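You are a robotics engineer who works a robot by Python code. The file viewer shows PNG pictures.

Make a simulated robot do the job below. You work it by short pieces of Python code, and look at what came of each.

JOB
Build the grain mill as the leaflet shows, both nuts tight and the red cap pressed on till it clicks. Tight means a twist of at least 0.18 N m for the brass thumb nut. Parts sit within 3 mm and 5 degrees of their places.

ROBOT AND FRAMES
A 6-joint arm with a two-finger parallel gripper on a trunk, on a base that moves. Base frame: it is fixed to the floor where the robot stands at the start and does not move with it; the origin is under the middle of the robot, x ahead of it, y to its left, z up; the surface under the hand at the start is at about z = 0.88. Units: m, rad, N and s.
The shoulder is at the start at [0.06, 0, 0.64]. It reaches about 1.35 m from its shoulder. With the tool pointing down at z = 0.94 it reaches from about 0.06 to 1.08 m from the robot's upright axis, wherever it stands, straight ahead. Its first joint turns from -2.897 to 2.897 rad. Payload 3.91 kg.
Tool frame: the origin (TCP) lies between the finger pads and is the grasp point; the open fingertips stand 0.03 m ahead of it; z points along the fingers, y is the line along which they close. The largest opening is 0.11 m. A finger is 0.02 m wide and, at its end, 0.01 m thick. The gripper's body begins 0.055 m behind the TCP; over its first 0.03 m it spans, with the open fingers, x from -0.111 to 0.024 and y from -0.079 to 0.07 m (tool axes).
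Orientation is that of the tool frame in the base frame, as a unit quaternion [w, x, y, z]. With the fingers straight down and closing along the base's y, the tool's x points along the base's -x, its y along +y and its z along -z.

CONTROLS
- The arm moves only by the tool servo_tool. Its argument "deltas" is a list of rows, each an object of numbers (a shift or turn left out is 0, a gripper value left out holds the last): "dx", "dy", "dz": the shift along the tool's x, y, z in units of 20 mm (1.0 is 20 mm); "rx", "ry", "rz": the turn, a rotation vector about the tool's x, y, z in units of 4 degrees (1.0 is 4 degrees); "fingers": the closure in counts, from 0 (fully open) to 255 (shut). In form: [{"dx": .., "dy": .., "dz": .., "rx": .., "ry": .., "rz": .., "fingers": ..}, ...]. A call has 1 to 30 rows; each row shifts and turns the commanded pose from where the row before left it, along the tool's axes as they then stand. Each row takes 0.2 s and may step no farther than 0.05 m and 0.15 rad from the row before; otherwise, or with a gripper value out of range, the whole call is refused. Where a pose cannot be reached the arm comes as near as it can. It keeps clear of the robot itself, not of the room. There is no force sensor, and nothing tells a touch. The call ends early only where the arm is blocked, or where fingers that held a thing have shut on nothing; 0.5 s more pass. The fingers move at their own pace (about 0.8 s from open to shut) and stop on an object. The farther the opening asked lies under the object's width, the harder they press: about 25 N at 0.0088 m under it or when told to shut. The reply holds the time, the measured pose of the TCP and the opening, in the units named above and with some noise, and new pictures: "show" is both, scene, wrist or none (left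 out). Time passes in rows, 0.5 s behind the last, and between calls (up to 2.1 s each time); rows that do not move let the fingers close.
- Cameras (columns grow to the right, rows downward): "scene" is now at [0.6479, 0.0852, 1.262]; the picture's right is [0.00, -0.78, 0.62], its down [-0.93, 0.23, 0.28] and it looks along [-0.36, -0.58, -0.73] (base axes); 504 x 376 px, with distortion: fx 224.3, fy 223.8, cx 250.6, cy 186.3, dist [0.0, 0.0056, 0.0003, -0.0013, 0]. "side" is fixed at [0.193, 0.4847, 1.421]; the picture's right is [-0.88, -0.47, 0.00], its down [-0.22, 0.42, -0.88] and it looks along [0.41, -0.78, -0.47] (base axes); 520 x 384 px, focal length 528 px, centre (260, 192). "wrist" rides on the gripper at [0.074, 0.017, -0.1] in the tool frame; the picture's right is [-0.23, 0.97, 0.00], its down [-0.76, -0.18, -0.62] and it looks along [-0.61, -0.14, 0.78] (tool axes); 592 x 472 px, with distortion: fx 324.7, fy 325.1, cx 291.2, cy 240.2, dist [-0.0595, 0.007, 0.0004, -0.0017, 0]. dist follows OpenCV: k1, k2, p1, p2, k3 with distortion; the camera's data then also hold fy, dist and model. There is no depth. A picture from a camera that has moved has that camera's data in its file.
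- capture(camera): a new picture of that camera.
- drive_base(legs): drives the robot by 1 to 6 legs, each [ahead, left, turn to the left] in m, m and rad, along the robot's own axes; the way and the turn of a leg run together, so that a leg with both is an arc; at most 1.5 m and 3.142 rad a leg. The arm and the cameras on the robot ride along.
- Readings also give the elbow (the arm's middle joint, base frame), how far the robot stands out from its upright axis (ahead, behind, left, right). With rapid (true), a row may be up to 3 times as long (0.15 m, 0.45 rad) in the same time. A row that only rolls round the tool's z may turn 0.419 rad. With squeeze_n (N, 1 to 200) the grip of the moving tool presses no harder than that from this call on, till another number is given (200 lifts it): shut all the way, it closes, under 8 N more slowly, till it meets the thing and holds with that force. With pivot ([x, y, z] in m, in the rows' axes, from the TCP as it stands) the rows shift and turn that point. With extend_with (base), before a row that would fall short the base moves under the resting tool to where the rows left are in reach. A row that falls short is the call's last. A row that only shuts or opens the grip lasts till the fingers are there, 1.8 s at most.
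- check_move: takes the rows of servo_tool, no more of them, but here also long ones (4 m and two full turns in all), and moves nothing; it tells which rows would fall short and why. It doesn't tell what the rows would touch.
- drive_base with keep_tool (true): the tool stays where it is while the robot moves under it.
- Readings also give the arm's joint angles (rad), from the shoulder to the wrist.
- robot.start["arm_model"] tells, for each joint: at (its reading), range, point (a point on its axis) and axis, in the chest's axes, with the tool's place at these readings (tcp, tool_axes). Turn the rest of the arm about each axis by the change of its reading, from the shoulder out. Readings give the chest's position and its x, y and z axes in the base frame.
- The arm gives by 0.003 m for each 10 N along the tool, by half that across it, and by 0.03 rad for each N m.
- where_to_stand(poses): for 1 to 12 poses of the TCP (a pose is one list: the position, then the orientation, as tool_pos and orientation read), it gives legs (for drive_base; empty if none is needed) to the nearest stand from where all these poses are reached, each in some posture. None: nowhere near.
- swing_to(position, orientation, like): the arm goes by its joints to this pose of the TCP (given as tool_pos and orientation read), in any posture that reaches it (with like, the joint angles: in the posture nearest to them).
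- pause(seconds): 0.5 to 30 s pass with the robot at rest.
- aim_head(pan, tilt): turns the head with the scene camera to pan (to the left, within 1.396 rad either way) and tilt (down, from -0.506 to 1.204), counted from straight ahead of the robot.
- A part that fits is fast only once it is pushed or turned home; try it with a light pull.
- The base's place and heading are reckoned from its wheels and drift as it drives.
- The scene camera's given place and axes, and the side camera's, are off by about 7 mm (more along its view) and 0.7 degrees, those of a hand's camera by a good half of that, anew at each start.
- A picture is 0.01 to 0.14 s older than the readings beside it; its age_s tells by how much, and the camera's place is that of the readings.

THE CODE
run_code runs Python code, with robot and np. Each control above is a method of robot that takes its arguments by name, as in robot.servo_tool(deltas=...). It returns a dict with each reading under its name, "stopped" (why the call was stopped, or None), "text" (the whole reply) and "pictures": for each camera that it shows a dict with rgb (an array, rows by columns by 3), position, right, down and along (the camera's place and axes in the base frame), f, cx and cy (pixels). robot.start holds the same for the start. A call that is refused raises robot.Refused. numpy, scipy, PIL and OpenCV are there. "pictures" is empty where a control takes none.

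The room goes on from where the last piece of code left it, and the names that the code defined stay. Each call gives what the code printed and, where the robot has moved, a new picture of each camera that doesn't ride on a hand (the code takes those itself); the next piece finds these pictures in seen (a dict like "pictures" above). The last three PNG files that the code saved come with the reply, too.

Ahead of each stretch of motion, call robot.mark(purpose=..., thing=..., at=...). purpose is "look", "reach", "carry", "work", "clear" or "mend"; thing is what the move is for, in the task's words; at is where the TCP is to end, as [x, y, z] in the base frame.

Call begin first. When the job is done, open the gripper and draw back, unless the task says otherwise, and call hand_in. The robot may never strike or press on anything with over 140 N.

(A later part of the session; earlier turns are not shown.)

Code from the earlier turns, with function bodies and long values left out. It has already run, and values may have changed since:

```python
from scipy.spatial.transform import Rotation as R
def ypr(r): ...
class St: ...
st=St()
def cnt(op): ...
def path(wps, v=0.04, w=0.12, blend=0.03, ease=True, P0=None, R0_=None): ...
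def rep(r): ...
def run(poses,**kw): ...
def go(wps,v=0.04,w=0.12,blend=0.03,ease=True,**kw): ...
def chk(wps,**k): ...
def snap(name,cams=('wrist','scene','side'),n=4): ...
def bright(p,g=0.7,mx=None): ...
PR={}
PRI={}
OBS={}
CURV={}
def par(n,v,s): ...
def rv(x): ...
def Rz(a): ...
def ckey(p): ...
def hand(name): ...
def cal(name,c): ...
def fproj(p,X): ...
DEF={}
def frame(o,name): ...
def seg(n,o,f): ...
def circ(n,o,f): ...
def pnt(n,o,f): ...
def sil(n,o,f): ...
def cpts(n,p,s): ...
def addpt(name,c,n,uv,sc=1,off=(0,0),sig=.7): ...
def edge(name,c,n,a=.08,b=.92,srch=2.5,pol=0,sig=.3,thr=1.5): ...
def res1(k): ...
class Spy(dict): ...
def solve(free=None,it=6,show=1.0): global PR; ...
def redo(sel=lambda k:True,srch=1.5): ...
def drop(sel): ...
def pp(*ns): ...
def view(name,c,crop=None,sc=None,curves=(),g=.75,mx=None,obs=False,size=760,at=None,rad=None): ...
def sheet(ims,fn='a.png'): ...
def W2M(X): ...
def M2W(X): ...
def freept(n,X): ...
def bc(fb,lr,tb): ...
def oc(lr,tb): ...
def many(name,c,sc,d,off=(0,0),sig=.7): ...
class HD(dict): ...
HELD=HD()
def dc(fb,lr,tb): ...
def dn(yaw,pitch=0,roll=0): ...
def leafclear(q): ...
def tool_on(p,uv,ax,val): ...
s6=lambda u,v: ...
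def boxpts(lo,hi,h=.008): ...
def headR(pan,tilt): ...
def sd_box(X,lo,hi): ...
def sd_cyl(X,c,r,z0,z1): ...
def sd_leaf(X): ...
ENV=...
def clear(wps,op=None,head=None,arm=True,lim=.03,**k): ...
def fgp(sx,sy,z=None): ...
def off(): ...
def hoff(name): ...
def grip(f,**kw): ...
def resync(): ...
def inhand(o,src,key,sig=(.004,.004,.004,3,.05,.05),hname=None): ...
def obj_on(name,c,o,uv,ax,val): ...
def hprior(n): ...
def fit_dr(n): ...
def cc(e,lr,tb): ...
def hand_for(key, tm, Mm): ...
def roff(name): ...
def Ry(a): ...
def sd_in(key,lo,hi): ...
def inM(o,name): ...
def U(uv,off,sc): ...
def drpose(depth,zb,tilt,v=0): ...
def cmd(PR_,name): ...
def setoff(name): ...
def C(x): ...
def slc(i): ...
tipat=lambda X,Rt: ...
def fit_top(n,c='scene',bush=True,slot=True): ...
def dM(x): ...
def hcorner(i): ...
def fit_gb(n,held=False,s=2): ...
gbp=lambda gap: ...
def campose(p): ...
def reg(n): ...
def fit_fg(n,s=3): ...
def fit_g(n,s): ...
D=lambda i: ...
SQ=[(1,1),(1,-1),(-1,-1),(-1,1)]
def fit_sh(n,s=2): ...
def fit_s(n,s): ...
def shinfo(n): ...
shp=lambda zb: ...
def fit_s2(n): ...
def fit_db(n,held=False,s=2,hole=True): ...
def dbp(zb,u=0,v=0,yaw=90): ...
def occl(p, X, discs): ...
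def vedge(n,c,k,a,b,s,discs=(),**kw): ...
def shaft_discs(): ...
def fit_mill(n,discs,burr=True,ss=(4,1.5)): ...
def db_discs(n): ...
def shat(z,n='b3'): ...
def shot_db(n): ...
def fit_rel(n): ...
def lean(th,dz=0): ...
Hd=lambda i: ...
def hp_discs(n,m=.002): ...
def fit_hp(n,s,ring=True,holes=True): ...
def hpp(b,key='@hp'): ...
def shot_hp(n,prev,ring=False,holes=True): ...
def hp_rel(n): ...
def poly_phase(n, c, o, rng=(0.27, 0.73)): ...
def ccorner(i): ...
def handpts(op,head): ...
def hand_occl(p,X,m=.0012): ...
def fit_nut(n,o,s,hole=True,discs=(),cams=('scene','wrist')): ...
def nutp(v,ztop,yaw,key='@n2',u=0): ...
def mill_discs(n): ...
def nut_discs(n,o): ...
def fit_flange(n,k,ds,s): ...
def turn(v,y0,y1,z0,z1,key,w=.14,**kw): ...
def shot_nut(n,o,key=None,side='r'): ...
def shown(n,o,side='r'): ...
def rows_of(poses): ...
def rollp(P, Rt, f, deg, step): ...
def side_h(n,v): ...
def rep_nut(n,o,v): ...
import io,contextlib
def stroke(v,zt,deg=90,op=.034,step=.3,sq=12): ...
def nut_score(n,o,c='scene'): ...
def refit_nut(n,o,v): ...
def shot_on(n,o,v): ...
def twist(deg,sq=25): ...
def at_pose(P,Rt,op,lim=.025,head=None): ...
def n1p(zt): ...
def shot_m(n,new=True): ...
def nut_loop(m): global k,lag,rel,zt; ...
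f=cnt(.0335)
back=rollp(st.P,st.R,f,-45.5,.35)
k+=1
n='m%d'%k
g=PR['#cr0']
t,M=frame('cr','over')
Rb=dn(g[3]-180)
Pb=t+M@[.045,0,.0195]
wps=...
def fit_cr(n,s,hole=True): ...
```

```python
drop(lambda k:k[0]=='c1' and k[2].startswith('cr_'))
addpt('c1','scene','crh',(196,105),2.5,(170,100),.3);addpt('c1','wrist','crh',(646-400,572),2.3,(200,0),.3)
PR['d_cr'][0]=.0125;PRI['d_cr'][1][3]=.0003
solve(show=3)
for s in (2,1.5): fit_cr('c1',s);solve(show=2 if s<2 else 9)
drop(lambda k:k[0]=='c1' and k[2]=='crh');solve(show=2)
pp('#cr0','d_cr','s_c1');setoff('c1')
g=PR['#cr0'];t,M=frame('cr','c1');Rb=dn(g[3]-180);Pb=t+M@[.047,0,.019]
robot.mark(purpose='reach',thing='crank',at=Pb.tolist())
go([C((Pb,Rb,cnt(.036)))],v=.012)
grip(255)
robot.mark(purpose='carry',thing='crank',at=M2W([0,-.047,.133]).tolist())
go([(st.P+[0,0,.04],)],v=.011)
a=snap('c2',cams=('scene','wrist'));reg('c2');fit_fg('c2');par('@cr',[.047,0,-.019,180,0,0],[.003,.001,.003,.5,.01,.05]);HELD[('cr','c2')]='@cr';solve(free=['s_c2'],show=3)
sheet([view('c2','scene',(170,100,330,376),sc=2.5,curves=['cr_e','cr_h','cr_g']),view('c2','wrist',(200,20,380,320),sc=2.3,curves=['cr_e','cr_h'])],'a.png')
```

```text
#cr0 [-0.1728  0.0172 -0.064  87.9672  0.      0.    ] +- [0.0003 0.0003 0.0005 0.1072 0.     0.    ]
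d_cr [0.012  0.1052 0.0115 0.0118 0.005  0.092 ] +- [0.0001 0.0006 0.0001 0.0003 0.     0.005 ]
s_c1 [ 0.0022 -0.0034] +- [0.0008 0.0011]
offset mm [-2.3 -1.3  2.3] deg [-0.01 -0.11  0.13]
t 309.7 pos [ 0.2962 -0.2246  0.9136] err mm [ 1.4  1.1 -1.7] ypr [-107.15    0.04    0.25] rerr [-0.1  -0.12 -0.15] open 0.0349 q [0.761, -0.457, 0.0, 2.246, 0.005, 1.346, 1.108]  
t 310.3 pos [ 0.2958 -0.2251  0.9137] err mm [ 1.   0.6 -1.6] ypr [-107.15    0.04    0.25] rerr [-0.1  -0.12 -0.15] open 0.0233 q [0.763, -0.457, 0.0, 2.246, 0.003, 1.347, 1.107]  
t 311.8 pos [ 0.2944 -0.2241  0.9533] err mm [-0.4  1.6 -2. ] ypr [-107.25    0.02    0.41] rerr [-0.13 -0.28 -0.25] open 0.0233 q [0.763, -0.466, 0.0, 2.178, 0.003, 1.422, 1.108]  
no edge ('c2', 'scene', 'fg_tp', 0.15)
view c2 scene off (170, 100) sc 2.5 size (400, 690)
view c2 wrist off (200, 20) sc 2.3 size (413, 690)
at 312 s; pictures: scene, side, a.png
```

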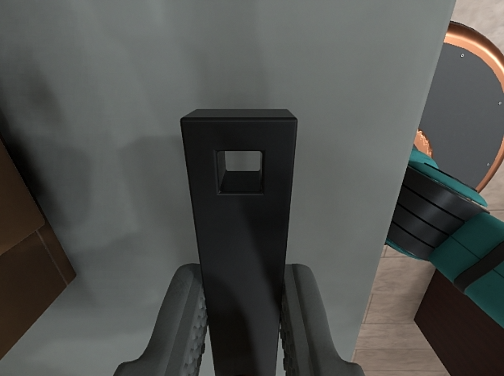

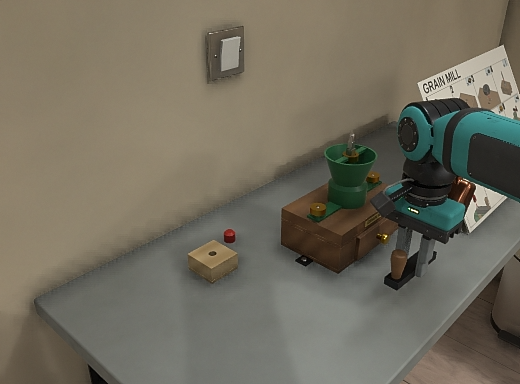

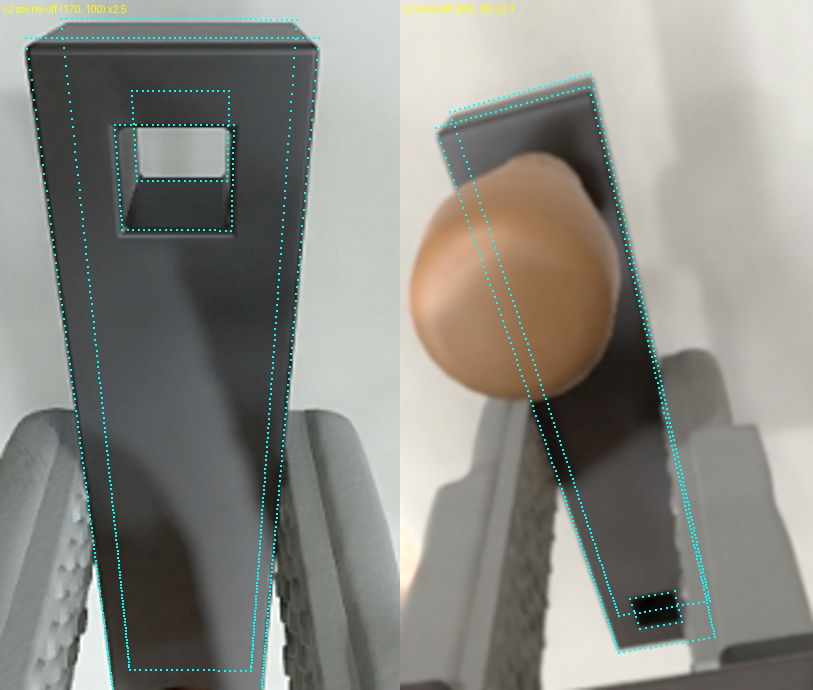

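```python
def fit_crh(n,s):
    t,M=frame('cr',n);ds=[(t+M@[.093,0,z],.015) for z in np.linspace(.002,.05,8)]
    for e in ('elt','ert'): edge(n,'scene','cr_'+e,.02,.3,s);vedge(n,'wrist','cr_'+e,.02,.97,s,ds)
    edge(n,'scene','cr_ehb',.15,.85,s);vedge(n,'wrist','cr_eht',.1,.9,s,ds);edge(n,'wrist','cr_ekb',.15,.85,s)
for s in (3,1.5):
    fit_crh('c2',s);edge('c2','scene','cr_g0',.2,.8,s);edge('c2','scene','cr_h2',.25,.75,s)
    for i in range(4): vedge('c2','wrist','cr_h%d'%i,.2,.8,s,thr=.7)
    solve(show=2 if s<2 else 9)
pp('@cr','d_cr')
st.held=('@cr',np.r_[boxpts([-.012,-.012,-.012],[.105,.012,0]),boxpts([.081,-.012,0],[.105,.012,.048])]);ENV.pop('crank');ENV.pop('knob')
def crp(zb,u=0,v=0,yaw=-90): return hand_for('@cr',[u,v,zb+PR['d_cr'][3]],Rz(yaw))
st.o=np.array([-.0012,-.0003,.0008]);st.ro=R.identity()
wps=[(M2W([-.175,.06,.06]),dn(-72)),(M2W([-.16,.03,.165]),dn(0)),(M2W([-.09,-.025,.185]),dn(62)),C(crp(.143,-.026,0))]
clear(wps,op=.024,lim=.04,blend=.04)
go(wps,v=.028,w=.13,blend=.04)
a=snap('c3');reg('c3');HELD[('cr','c3')]='@cr'
par('#sh2',[-.0008,.0004,.128,0,0,0],[.002,.002,.0005,15,.004,.004]);DEF['sh']='#sh2';HELD[('sh','b3')]='#sh1'
cv=['sh_top','sh_m','sh_u','hp_r','cr_e']
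sheet([view('c3','scene',at=M2W([0,0,.11]),rad=70,sc=5,curves=cv),view('c3','wrist',at=M2W([0,0,.11]),rad=70,sc=5,curves=cv)],'a.png')
```

```text
@cr [  0.0469   0.      -0.0191 179.9775   0.0013  -0.0109] +- [0.0002 0.0001 0.0003 0.138  0.0094 0.0063]
d_cr [0.0118 0.1046 0.0116 0.0125 0.0049 0.092 ] +- [0.0001 0.0002 0.     0.0002 0.     0.005 ]
{('finger', 'shaft'): (0.0374, 0.96), ('held', 'shaft'): (0.0194, 0.98)}
forearm axis-leaflet 0.227 qmin [ 0.77 -0.46  0.    1.6  -0.01  1.44 -2.12] qmax [ 0.84 -0.13  0.    2.17  0.    1.71  1.07]
t 317.6 pos [ 0.4084 -0.3693  1.1322] err mm [ 1.2  0.2 -1.7] ypr [74.47 -0.46 -0.23] rerr [ 0.12 -0.19 -0.45] open 0.0233 q [0.815, -0.138, 0.0, 1.6, -0.003, 1.67, -2.115]  
view c3 scene off (241, 57) sc 5 size (700, 700)
view c3 wrist off (196, 170) sc 5 size (700, 700)
at 318 s; pictures: scene, side, a.png
```

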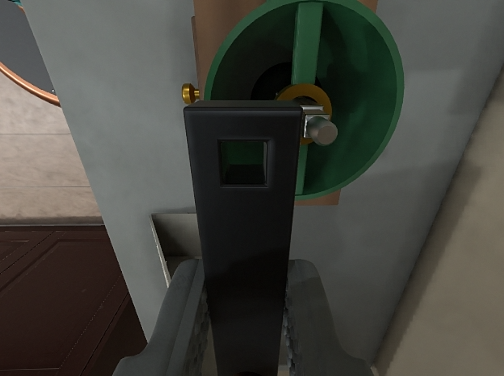

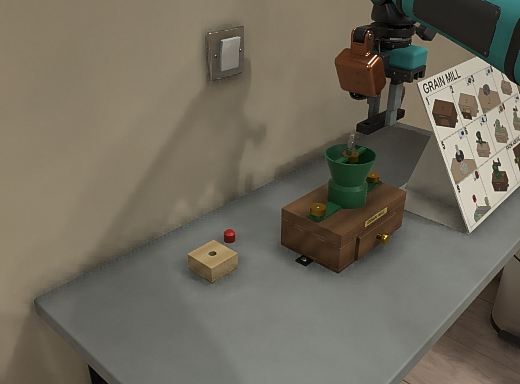

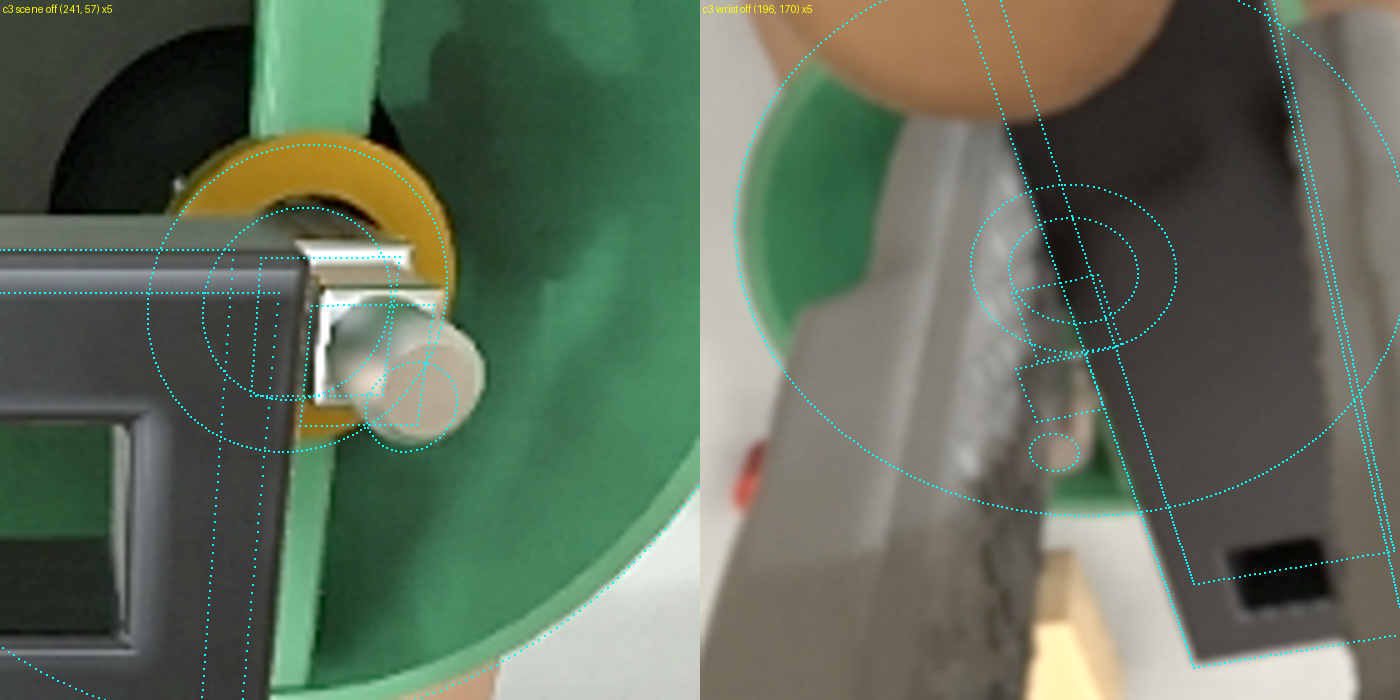

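```python
def cr_discs(n):
    t,M=frame('cr',n);return [(t+M@[.093,0,z],.016) for z in np.linspace(.002,.05,8)]+[(t+M@[x,0,z],.017) for x in np.linspace(0,.095,16) for z in (0,-.012)]
def shot_cr(n,new=True,prev=None):
    if new: a=snap(n);reg(n);HELD[('cr',n)]='@cr';PR['s_'+n][:]=PR['s_'+prev]
    PRI['s_'+n][1][:]=.015
    for s in (4,1.5): fit_fg(n,s);fit_crh(n,s);solve(free=['s_'+n],show=2 if s<2 else 20)
    ds=cr_discs(n)
    for s in (4,1.5):
        for c in ('scene','wrist'):
            vedge(n,c,'hp_rim',0,.98,s,ds)
            for e in ('eft','ebt','elt','ert'): vedge(n,c,'box_'+e,.03,.97,s,ds+mill_discs(n))
        vedge(n,'scene','hp_ro',0,.98,s,ds+[(M2W([0,0,z]),.009) for z in (.1,.11,.12,.128)])
        solve(free=['s_'+n,'h_'+n],show=2 if s<2 else 20)
addpt('c3','scene','crh',(242.5,163.5));PRI['s_c3'][1][:]=.015;solve(free=['s_c3'],show=9);drop(lambda k:k[:3]==('c3','scene','crh'))
shot_cr('c3',False);pp('s_c2','s_c3','h_c3')
many('c3','scene',5,dict(shtop=(424,383),shp_u0=(446,288),shp_u3=(320,288),shp_u2=(314,405),shp_m0=(413,241)),(241,57),.5)
solve(show=2);edge('c3','scene','sh_u3',.1,.9,1.5);edge('c3','scene','sh_m3',.3,.9,1.5);edge('c3','scene','sh_u2',.1,.9,1.5);solve(show=2);pp('#sh2','@cr');print(inM('cr','c3'));setoff('c3')
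sheet([view('c3','scene',at=M2W([0,0,.11]),rad=40,sc=8,curves=cv),view('c3','wrist',at=M2W([0,0,.12]),rad=40,sc=8,curves=cv)],'a.png')
```

```text
no edge ('c3', 'scene', 'fg_tm', 0.15)
no edge ('c3', 'scene', 'fg_tp', 0.15)
no edge ('c3', 'scene', 'fg_tm', 0.15)
large residuals [(('c3', 'wrist', 'box_ert'), 1.7)]
s_c2 [ 0.0021 -0.0026] +- [0.0008 0.0017]
s_c3 [0.0073 0.0095] +- [0.0002 0.0002]
h_c3 [ 0.0001  0.0012 -0.0004  0.0017  0.0008 -0.0011] +- [0.0002 0.0001 0.0002 0.0012 0.0011 0.0012]
#sh2 [-0.0005  0.0006  0.1279  0.092  -0.001  -0.0003] +- [0.0002 0.0002 0.0005 0.6955 0.0036 0.0037]
@cr [  0.0474   0.      -0.0194 180.0057   0.0014  -0.0145] +- [0.0001 0.0001 0.0003 0.1    0.0092 0.0053]
(array([-0.0258,  0.0008,  0.1541]), array([-90.4766,   0.4432,   0.0884]))
offset mm [-1.  -0.7  2.1] deg [-0.2   0.15  0.5 ]
view c3 scene off (273, 84) sc 8 size (640, 640)
view c3 wrist off (227, 210) sc 8 size (640, 640)
at 318 s; pictures: a.png
```

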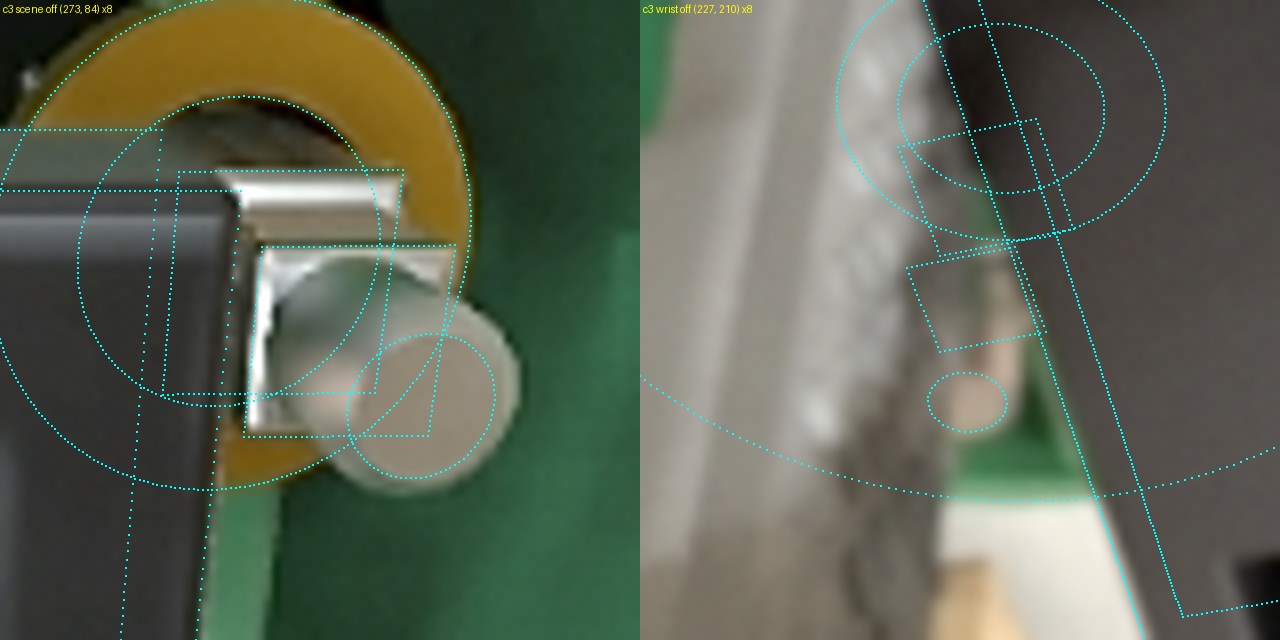

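```python
drop(lambda k:k[:3]==('c3','wrist','box_ert'));PRI['@cr'][1][4:]=.005;solve(show=2);pp('@cr');setoff('c3');st.o[2]=.0013
s_=PR['#sh2']
go([C(crp(.137,s_[0],s_[1])),C(crp(.131,s_[0],s_[1]))],v=[.009,.003],blend=.003)
shot_cr('c4',prev='c3')
def cr_rel(n):
    t,M=frame('cr',n);b=W2M(t-M[:,2]*PR['d_cr'][3]);c=shat(b[2],n);print('crank bottom',b,'diff mm',(c-b)*1000,inM('cr',n)[1],'off',hoff(n));return c-b
d=cr_rel('c4');cv=['sh_top','sh_u','cr_h','cr_g']
def showc(n): X=frame('cr',n)[0];sheet([view(n,'scene',at=X,rad=40,sc=6,curves=cv),view(n,'wrist',at=X,rad=40,sc=6,curves=cv),view(n,'side',at=X,rad=30,sc=8,curves=['sh_top'])],'a.png')
showc('c4')
```

```text
@cr [  0.0471   0.      -0.0192 180.0149   0.0002  -0.0048] +- [0.0002 0.     0.0003 0.1009 0.0049 0.0037]
offset mm [-1.1 -1.2  2.2] deg [-0.25  0.16  0.5 ]
t 319.9 pos [ 0.4328 -0.3755  1.1214] err mm [ 0.8  1.1 -1.1] ypr [75.46 -0.25  0.05] rerr [ 0.29 -0.1   0.07] open 0.0233 q [0.787, -0.105, 0.0, 1.588, -0.003, 1.653, -2.105]  
no edge ('c4', 'scene', 'fg_tm', 0.15)
no edge ('c4', 'scene', 'fg_tp', 0.15)
no edge ('c4', 'scene', 'fg_tm', 0.15)
crank bottom [-0.0012  0.0017  0.1312] diff mm [ 0.7476 -0.8544 -0.    ] [-89.4304  -0.0195  -0.0119] off [-0.0011 -0.0021  0.0011]
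view c4 scene off (203, 123) sc 6 size (480, 480)
view c4 wrist off (271, 244) sc 6 size (480, 480)
view c4 side off (322, 95) sc 8 size (480, 480)
at 320 s; pictures: scene, side, a.png
```

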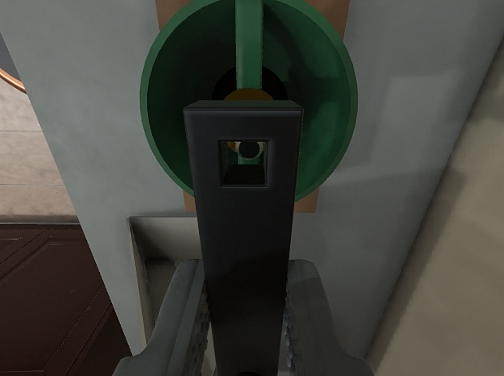

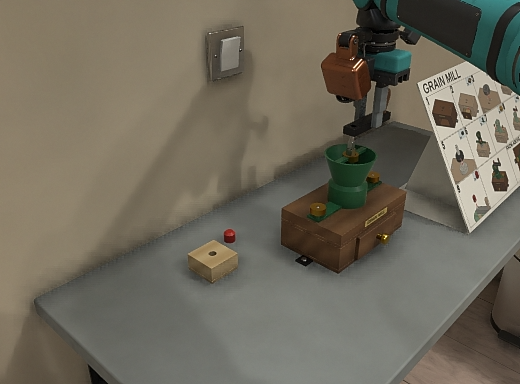

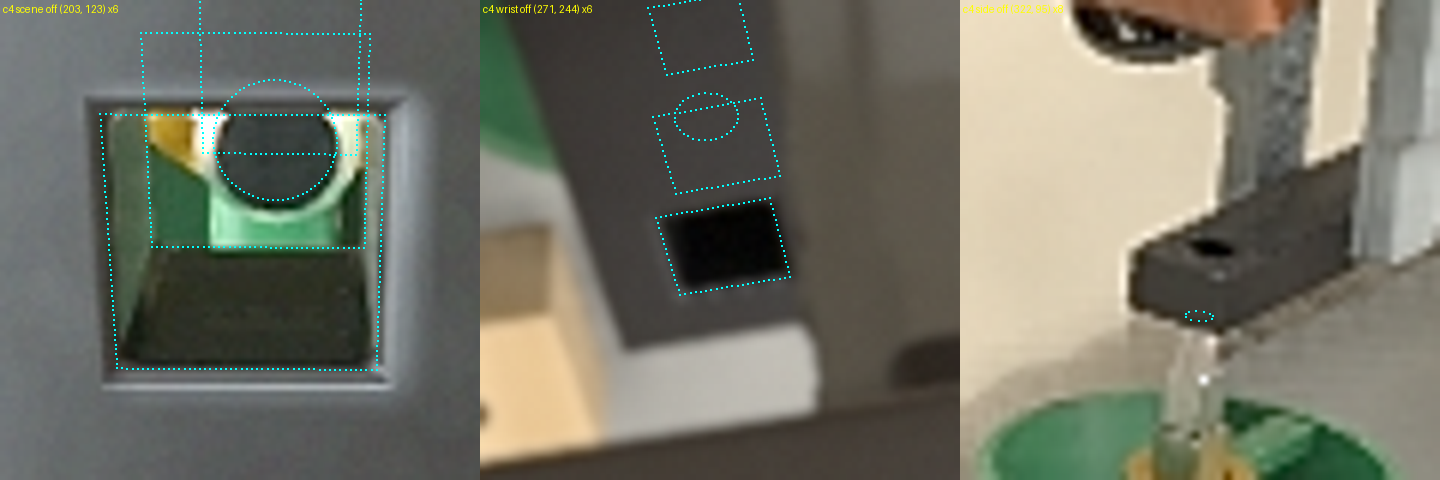

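```python
piv=frame('cr','c4')[0];Rr=R.from_euler('z',-.3,degrees=True)
P1=piv+Rr.apply(st.P-piv)+dM([.0007,-.001,-.001])
go([(P1,Rr*st.R),(P1+[0,0,-.012],)],v=[.001,.003],blend=0,ease=False)
def shot_c2(n,prev):
    with contextlib.redirect_stdout(io.StringIO()): shot_cr(n,prev=prev)
    par('#sh_'+n,PR['#sh2'],[.001,.001,.0001,.3,.002,.002]);HELD[('sh',n)]='#sh_'+n
    for s in (3,1.5): edge(n,'scene','sh_top',.1,.9,s);edge(n,'wrist','sh_top',.25,.75,s);solve(free=['#sh_'+n,'h_'+n],show=9)
    return cr_rel(n)
d=shot_c2('c5','c4');showc('c5')
```

```text
t 321.7 pos [ 0.4339 -0.3768  1.1076] err mm [ 1.7  0.9 -1.9] ypr [75.05 -0.57  0.01] rerr [-0.03 -0.06 -0.05] open 0.0233 q [0.785, -0.106, 0.0, 1.614, -0.01, 1.627, -2.094]  
crank bottom [-0.     -0.0002  0.1168] diff mm [-0.3345  0.508   0.    ] [-89.9017  -0.432   -0.0891] off [-0.0013 -0.0014  0.0022]
view c5 scene off (203, 123) sc 6 size (480, 480)
view c5 wrist off (271, 244) sc 6 size (480, 480)
view c5 side off (321, 102) sc 8 size (480, 480)
at 322 s; pictures: scene, side, a.png
```

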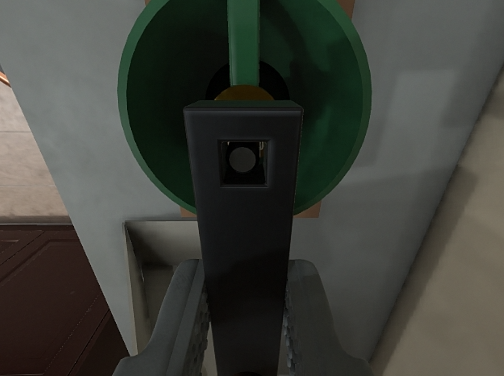

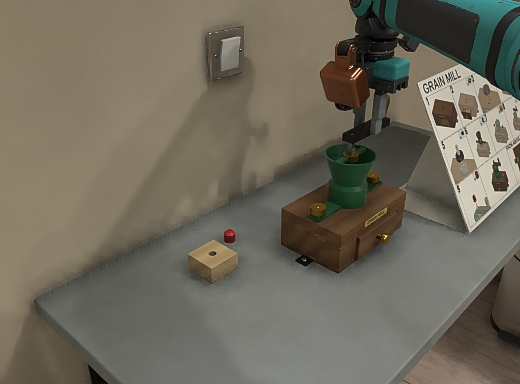

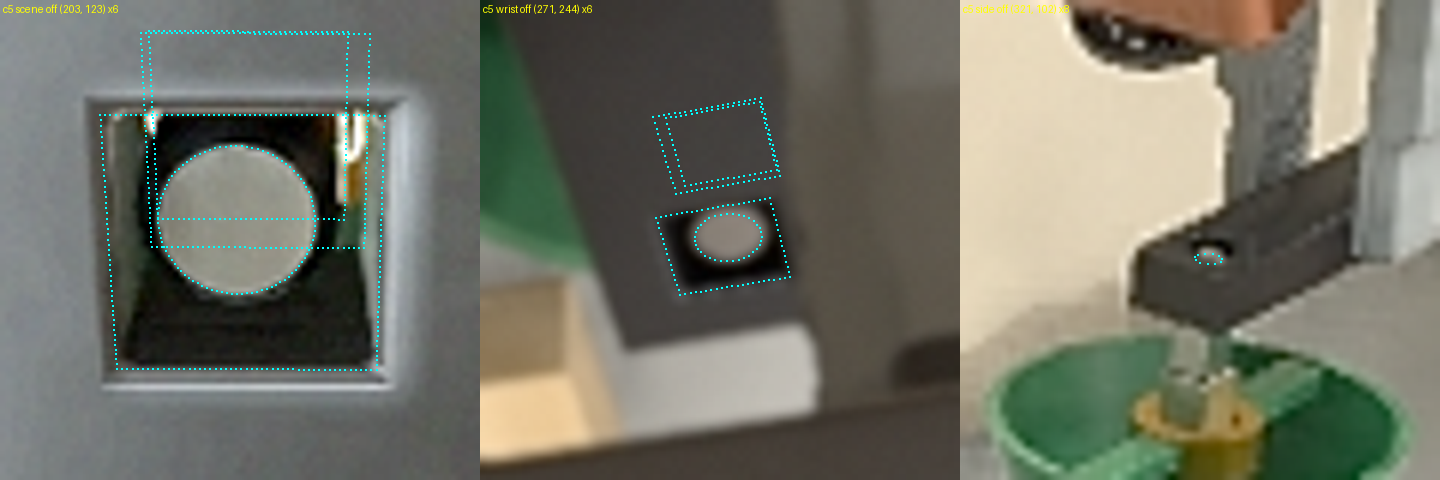

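```python
P1=st.P+dM([-.0003,.00045,0])
go([(P1,),(P1+[0,0,-.0036],)],v=[.001,.0012],blend=0,ease=False)
d=shot_c2('c6','c5');showc('c6');pp('s_c5','s_c6')
```

```text
t 322.6 pos [ 0.4324 -0.3753  1.1048] err mm [ 0.4  1.9 -1.1] ypr [75.05 -0.57  0.01] rerr [-0.03 -0.06 -0.05] open 0.0233 q [0.785, -0.108, 0.0, 1.621, -0.01, 1.623, -2.094]  
crank bottom [-0.0006  0.0002  0.1144] diff mm [ 0.1244 -0.0592  0.    ] [-89.9199  -0.3667  -0.0682] off [-0.001  -0.0014  0.001 ]
view c6 scene off (203, 123) sc 6 size (480, 480)
view c6 wrist off (271, 244) sc 6 size (480, 480)
view c6 side off (321, 104) sc 8 size (480, 480)
s_c5 [0.0075 0.0081] +- [0.0002 0.0002]
s_c6 [0.0075 0.0083] +- [0.0002 0.0002]
at 323 s; pictures: scene, side, a.png
```

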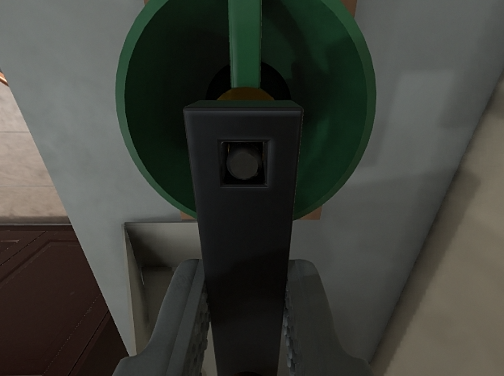

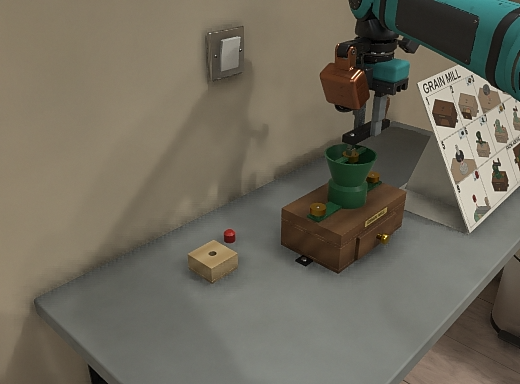

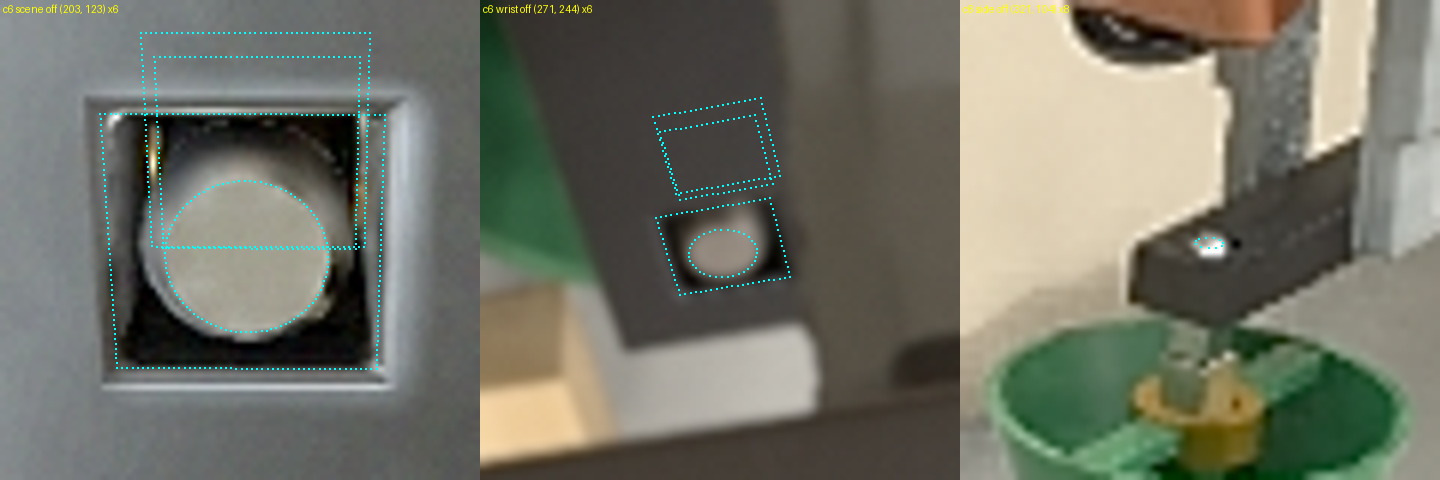

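```python
robot.mark(purpose='work',thing='crank',at=(st.P+[0,0,-.013]).tolist())
go([(st.P+[0,0,-.0142],)],v=.003)
d=shot_c2('c7','c6');showc('c7');pp('s_c7')
```

```text
t 324.0 pos [ 0.4323 -0.3749  1.0923] err mm [0.3 2.3 0.6] ypr [75.05 -0.48 -0.06] rerr [ 0.04 -0.16 -0.05] open 0.0233 q [0.785, -0.112, 0.0, 1.648, -0.009, 1.599, -2.094]  
crank bottom [-0.001   0.0012  0.1018] diff mm [ 0.1506 -0.1384  0.    ] [-89.9622  -0.2417  -0.0364] off [-0.0008 -0.0024 -0.0005]
view c7 scene off (203, 123) sc 6 size (480, 480)
view c7 wrist off (271, 244) sc 6 size (480, 480)
view c7 side off (320, 111) sc 8 size (480, 480)
s_c7 [0.0073 0.0082] +- [0.0002 0.0002]
at 324 s; pictures: scene, side, a.png
```

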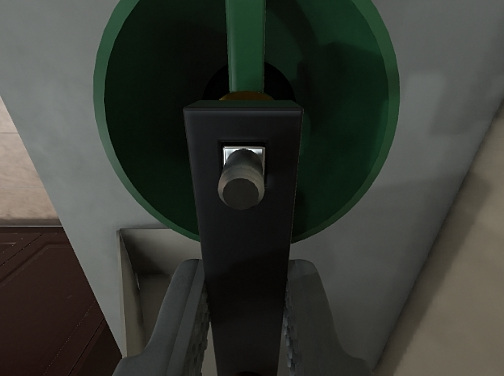

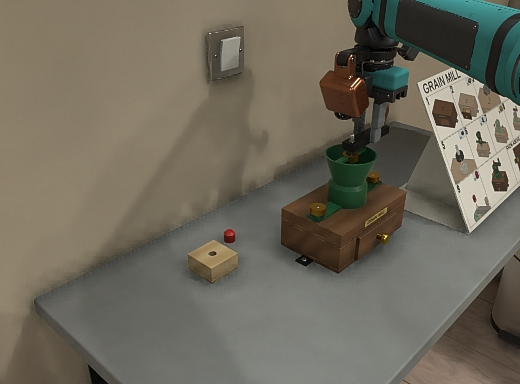

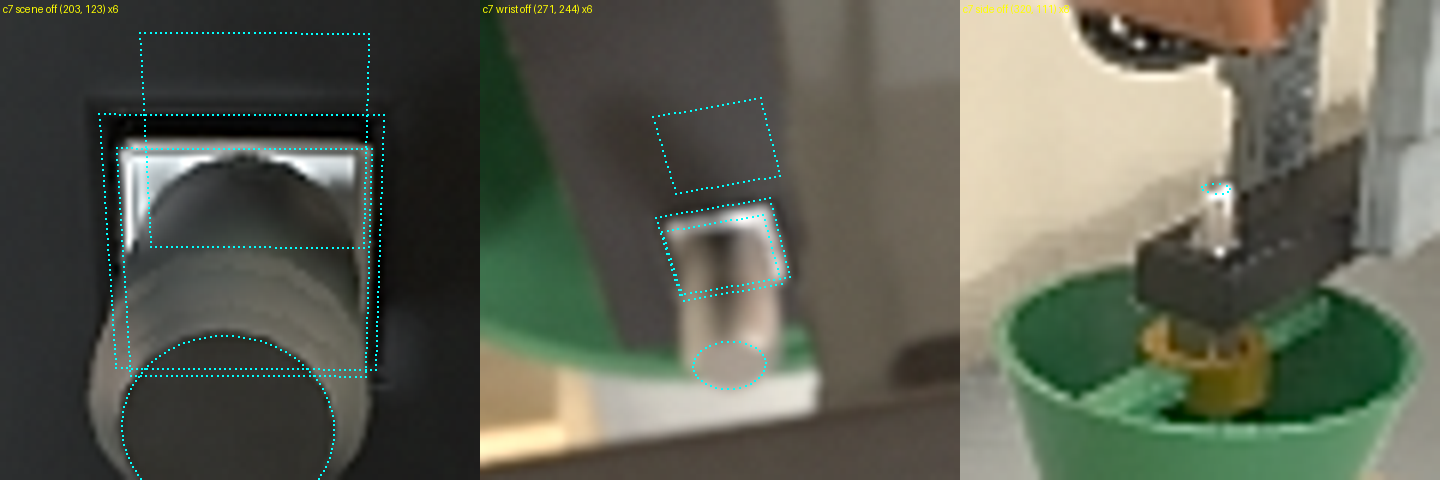

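```python
robot.mark(purpose='clear',thing='crank',at=(st.P+[0,0,.05]).tolist())
run([(st.P+[0,0,.001],st.R,255.),(st.P+[0,0,.001],st.R,cnt(.038))])
a=snap('c8');reg('c8');par('#cr1',[-.001,.001,.114,-90,0,0],[.002,.002,.002,3,.05,.05]);DEF['cr']='#cr1'
for n_ in ['start','over','c1','g3']: HELD[('cr',n_)]='#cr0'
showc('c8')
st.held=None;ENV['crank']=lambda X:np.minimum(sd_box(X,[-.013,-.106,.1],[.012,.013,.115]),sd_cyl(X,[0,-.093],.014,.114,.164));ENV.pop('cap')
g=PR['#cap0'];Rb=dn(90);Pb=M2W([g[0],g[1],-.0772+.004+.03]);st.o=np.array([-.0015,-.0012,.001]);st.ro=R.identity()
wps=[(st.P+[0,0,.055],),(M2W([.11,.12,.15]),Rb),C((Pb+[0,0,.07],Rb)),C((Pb+[0,0,.032],Rb))]
clear(wps+[(Pb,)],lim=.03,blend=.02)
```

```text
t 324.6 pos [ 0.433  -0.3754  1.0918] err mm [ 1.   1.8 -0.9] ypr [74.89 -0.34  0.12] rerr [ 0.22 -0.02 -0.21] open 0.0385 q [0.789, -0.11, 0.0, 1.649, -0.005, 1.599, -2.096]  
view c8 scene off (201, 127) sc 6 size (480, 480)
view c8 wrist off (270, 245) sc 6 size (480, 480)
view c8 side off (320, 111) sc 8 size (480, 480)
{('finger', 'table'): (0.0038, 0.97), ('finger', 'shaft'): (0.0182, 0.25), ('finger', 'hopper'): (0.0215, 0.0), ('finger', 'crank'): (0.0058, 0.0)}
forearm axis-leaflet 0.2 qmin [ 0.36 -0.1   0.    1.54 -0.01  1.28 -2.1 ] qmax [ 0.79  0.04  0.    1.82  0.    1.68 -1.67]
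at 325 s; pictures: scene, side, a.png
```

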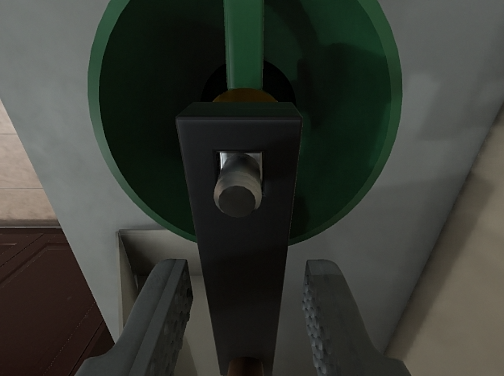

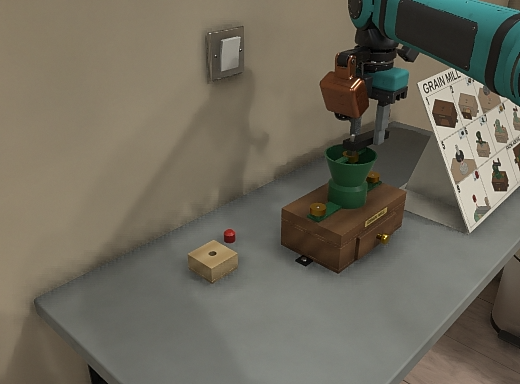

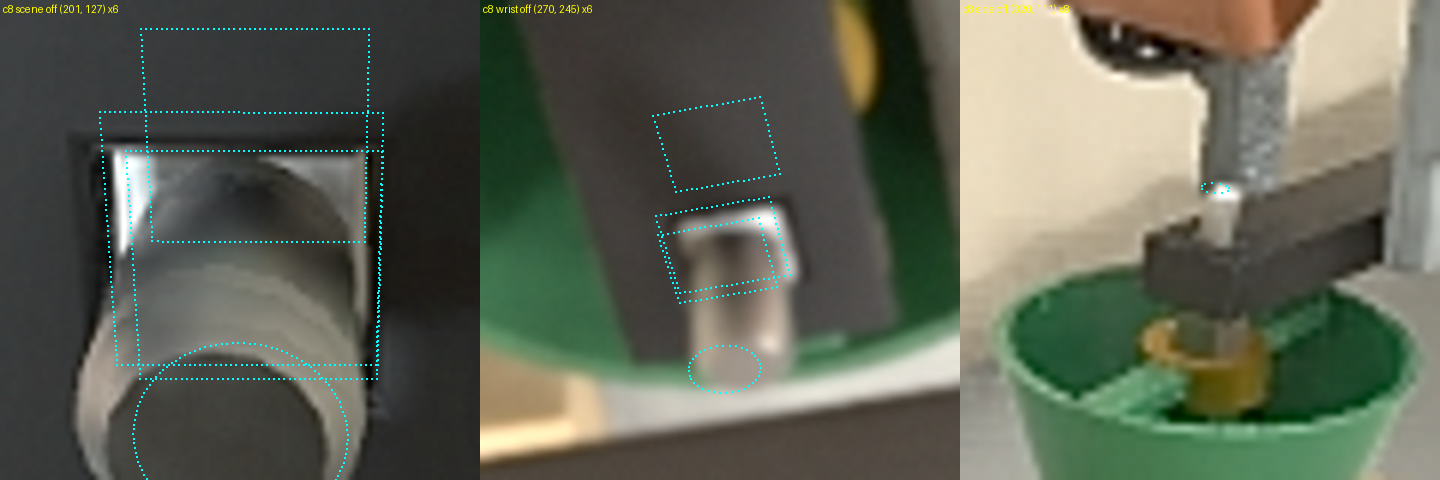

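```python
n='c8';PRI['s_'+n][1][:]=.015;PR['s_'+n][:]=PR['s_c7'];fit_fg(n);solve(free=['s_'+n],show=3)
sheet([view(n,'scene',(130,60,370,376),sc=2,curves=['cr_e']),view(n,'wrist',(170,10,420,330),sc=2,curves=['cr_e']),view(n,'side',(320,100,400,180),sc=7,curves=['cr_e'])],'a.png')
```

```text
view c8 scene off (130, 60) sc 2 size (480, 632)
view c8 wrist off (170, 10) sc 2 size (500, 640)
view c8 side off (320, 100) sc 7 size (560, 560)
at 325 s; pictures: a.png
```

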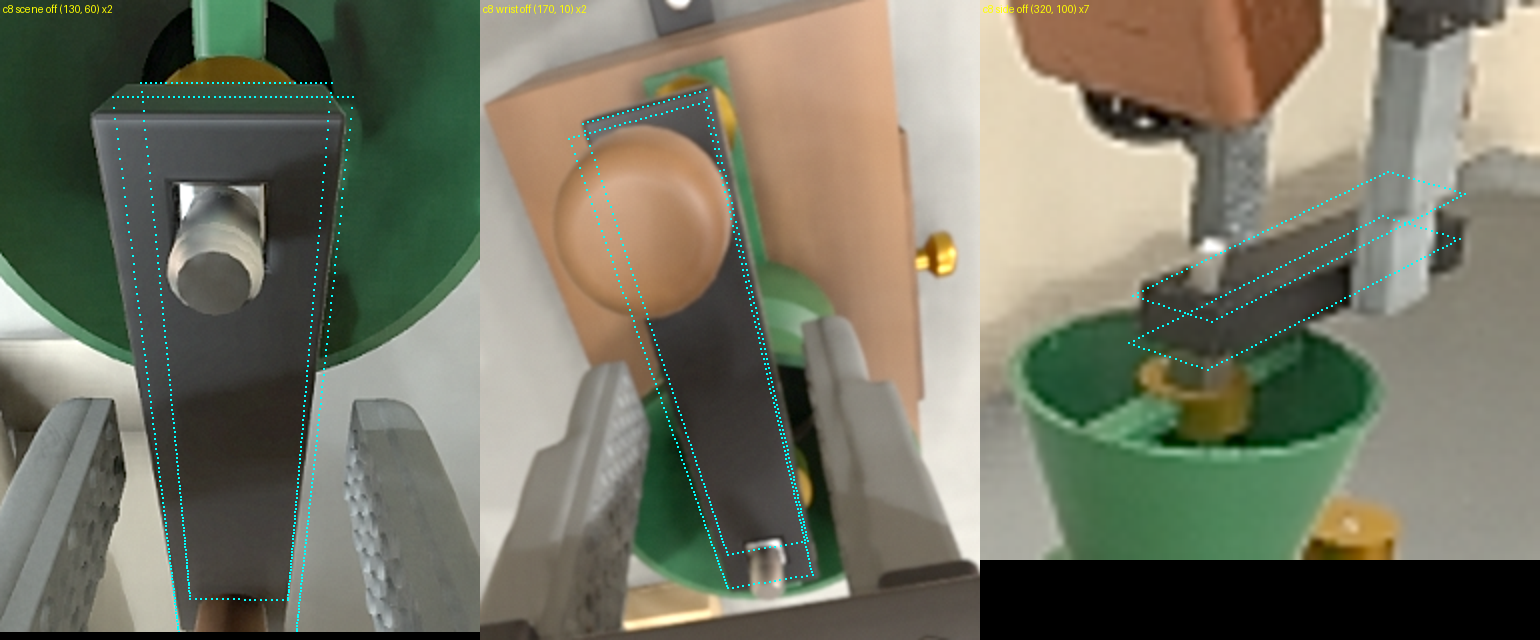

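```python
PRI['#cr1'][1][4:]=.2
many(n,'scene',2,dict(crp_hrt=(91,113),crp_hlt=(347,113)),(130,60),1)
many(n,'wrist',2,{k:(u-480,v) for k,(u,v) in dict(crp_klb=(582,122),crp_krb=(713,86),crp_hlt=(728,590),crp_hrt=(819,574)).items()},(170,10),.8)
many(n,'side',7,{k:(u-980,v) for k,(u,v) in dict(crp_krt=(1467,219),crp_krb=(1461,263),crp_hlt=(1142,284),crp_hlb=(1140,331)).items()},(320,100),.7)
solve(free=['#cr1'],show=9);ds=cr_discs(n)
for s in (3,1.5):
    for c in ('scene','wrist'):
        vedge(n,c,'hp_rim',0,.98,s,ds)
        for e in ('eft','ebt','elt','ert'): vedge(n,c,'box_'+e,.03,.97,s,ds+mill_discs(n))
    fit_crh(n,s);solve(free=['#cr1','h_'+n,'s_'+n],show=2 if s<2 else 9)
par('#sh3',PR['#sh2'],[.002,.002,.001,2,.01,.01]);HELD[('sh','c3')]='#sh2';DEF['sh']='#sh3'
addpt(n,'scene','shtop',(215,282),2,(130,60));addpt(n,'wrist','shtop',(768-480,584),2,(170,10));solve(free=['#sh3'],show=3)
pp('#cr1','#sh3');print(inM('cr',n))
```

```text
large residuals [(('c8', 'wrist', 'crp_klb'), 4.9)]
#cr1 [ -0.0012  -0.0007   0.1157 -89.9889   0.0745  -0.0244] +- [0.0001 0.0001 0.0001 0.1202 0.0056 0.0158]
#sh3 [-0.001  -0.0013  0.1262  0.097  -0.0013 -0.0002] +- [0.0001 0.0002 0.0003 2.     0.01   0.01  ]
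(array([-0.0012, -0.0007,  0.1157]), array([-89.9366,   4.2656,   1.4038]))
at 325 s; pictures: none, as the robot has not moved
```

```python
drop(lambda k:k[0]==n and (k[2].startswith('crp_') or k[2]=='shtop'));PRI['#sh3'][1][2]=.003
for s in (3,1.5):
    edge(n,'scene','sh_top',0,.97,s);edge(n,'wrist','sh_top',.3,.7,s)
    for e,a_,b_ in [('erb',.02,.5),('elt',.35,.7),('vkr',.1,.9),('vhl',.1,.9),('ehb',.1,.9),('erb',.9,.99)]: edge(n,'side','cr_'+e,a_,b_,1.5)
    fit_crh(n,s);solve(free=['#cr1','#sh3','h_'+n,'s_'+n],show=2 if s<2 else 9)
pp('#cr1','#sh3');print(inM('cr',n),hoff(n))
cv=['sh_top','sh_u','cr_h']
X=frame('cr',n)[0];sheet([view(n,'scene',at=X+[0,0,.006],rad=42,sc=6,curves=cv),view(n,'wrist',at=X+[0,0,.006],rad=28,sc=9,curves=cv),view(n,'side',(325,110,395,166),sc=9,curves=['sh_top','cr_e'])],'a.png')
```

```text
#cr1 [ -0.0012  -0.0008   0.1156 -90.128    0.0878   0.0086] +- [0.0001 0.0001 0.0001 0.11   0.0038 0.0185]
#sh3 [-0.001  -0.0005  0.1279  0.097  -0.0117  0.0025] +- [0.0001 0.0001 0.0001 2.     0.0086 0.0095]
(array([-0.0012, -0.0008,  0.1156]), array([-90.1501,   5.0273,  -0.5037])) [-0.0008 -0.0009  0.002 ]
view c8 scene off (196, 143) sc 6 size (504, 504)
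view c8 wrist off (284, 267) sc 9 size (504, 504)
view c8 side off (325, 110) sc 9 size (630, 504)
at 325 s; pictures: a.png
```

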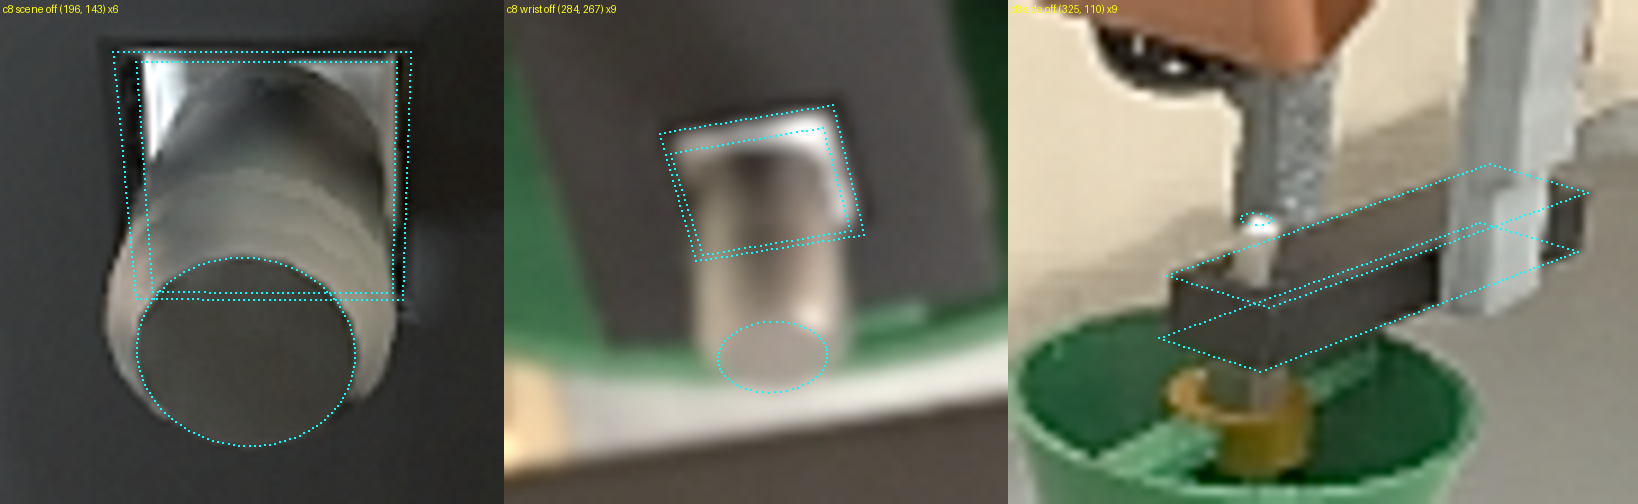

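```python
robot.mark(purpose='reach',thing='red cap',at=Pb.tolist())
go(wps,v=[.022,.04,.035,.02],blend=.02)
a=snap('k1');reg('k1');PRI['s_k1'][1][:]=.015;fit_fg('k1',4);solve(free=['s_k1'],show=3)
par('d_cap',[.007,.0105,.003,.018],[.001,.001,.001,.002]);Kd=lambda i:PR['d_cap'][i]
circ('cap_t','cap',lambda:(0,0,0,Kd(0)));circ('cap_s','cap',lambda:(0,0,-Kd(2),Kd(1)));circ('cap_b','cap',lambda:(0,0,-Kd(3),Kd(1)))
for e in (1,-1): sil('cap_v%d'%e,'cap',lambda e=e:(0,0,-Kd(2),Kd(1),-Kd(3),Kd(1),e))
X=frame('cap','k1')[0]
sheet([view('k1','scene',at=X,rad=50,sc=5,curves=['cap_']),view('k1','wrist',at=X,rad=50,sc=5,curves=['cap_']),view('k1','side',(310,90,400,180),sc=6,curves=['cr_e'])],'a.png')
```

```text
t 328.2 pos [ 0.6245 -0.2154  0.9472] err mm [ 0.   0.9 -0.6] ypr [75.05 -0.07 -0.09] rerr [-0.09 -0.07  0.14] open 0.0385 q [0.363, 0.019, 0.0, 1.775, -0.002, 1.34, -1.67]  
view k1 scene off (200, 194) sc 5 size (500, 500)
view k1 wrist off (237, 129) sc 5 size (500, 500)
view k1 side off (310, 90) sc 6 size (540, 540)
at 328 s; pictures: scene, side, a.png
```

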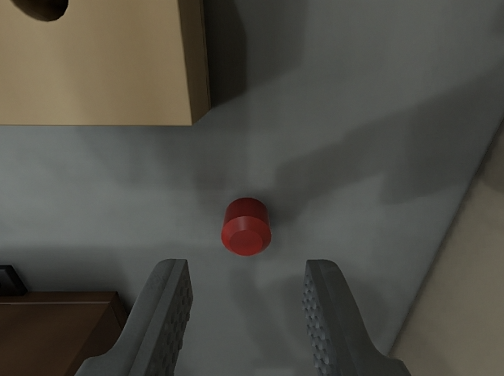

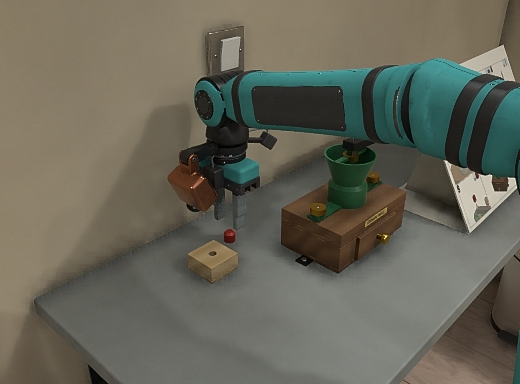

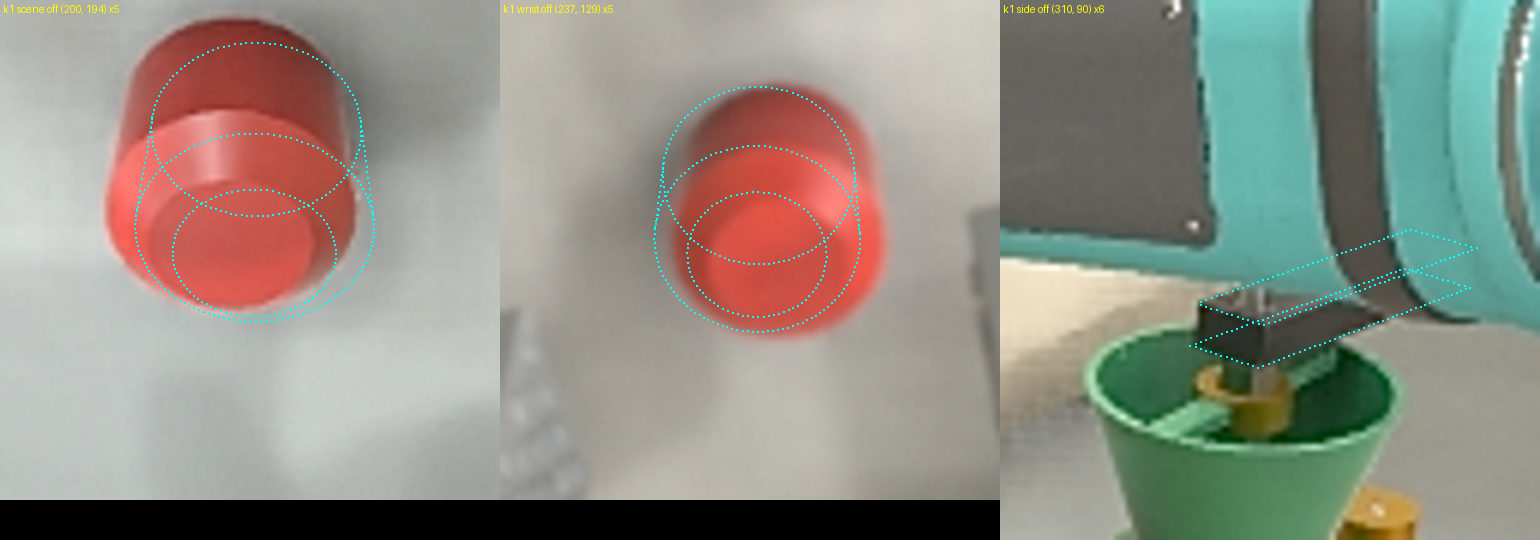

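```python
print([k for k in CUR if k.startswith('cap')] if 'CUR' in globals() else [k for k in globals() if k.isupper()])
print(DEF.get('cap'),[k for k in OBS if 'cap' in str(k)])
addpt('k1','scene','capp',(231,243),5,(200,194));addpt('k1','wrist','capp',(278,260),5,(237,129))
solve(free=['#cap0'],show=2)
print(PR['#cap0'])
cv=['cap_t','cap_s','cap_b','cap_v1','cap_v-1']
t,M=frame('cap','k1')
sheet([view('k1',c,at=t-[0,0,.008],rad=.03,curves=k) for k in ((),cv) for c in ('scene','wrist')],'a.png')
```

```text
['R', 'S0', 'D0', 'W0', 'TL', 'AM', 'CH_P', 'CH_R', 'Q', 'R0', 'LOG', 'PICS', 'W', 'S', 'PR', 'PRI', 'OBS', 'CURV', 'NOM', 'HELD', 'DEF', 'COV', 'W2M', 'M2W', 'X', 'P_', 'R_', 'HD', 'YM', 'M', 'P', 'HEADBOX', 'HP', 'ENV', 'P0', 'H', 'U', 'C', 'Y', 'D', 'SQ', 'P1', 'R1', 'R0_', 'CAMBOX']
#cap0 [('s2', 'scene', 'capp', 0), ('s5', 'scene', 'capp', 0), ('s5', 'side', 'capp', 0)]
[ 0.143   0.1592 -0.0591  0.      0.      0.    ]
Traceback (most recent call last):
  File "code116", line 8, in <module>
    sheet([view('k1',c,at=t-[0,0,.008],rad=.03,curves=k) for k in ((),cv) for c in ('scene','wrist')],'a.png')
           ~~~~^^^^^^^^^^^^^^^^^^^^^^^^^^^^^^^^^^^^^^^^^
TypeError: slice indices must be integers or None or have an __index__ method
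at 328 s; pictures: none, as the robot has not moved
```

```python
print([k for k in CURV if k.startswith('cap')])
sheet([view('k1',c,at=t-[0,0,.008],rad=45,sc=5,curves=k) for k in ((),cv) for c in ('scene','wrist')],'a.png')
```

```text
['capp', 'cap_t', 'cap_s', 'cap_b', 'cap_v1', 'cap_v-1']
view k1 scene off (203, 187) sc 5 size (450, 450)
view k1 wrist off (245, 127) sc 5 size (450, 450)
view k1 scene off (203, 187) sc 5 size (450, 450)
view k1 wrist off (245, 127) sc 5 size (450, 450)
at 328 s; pictures: a.png
```

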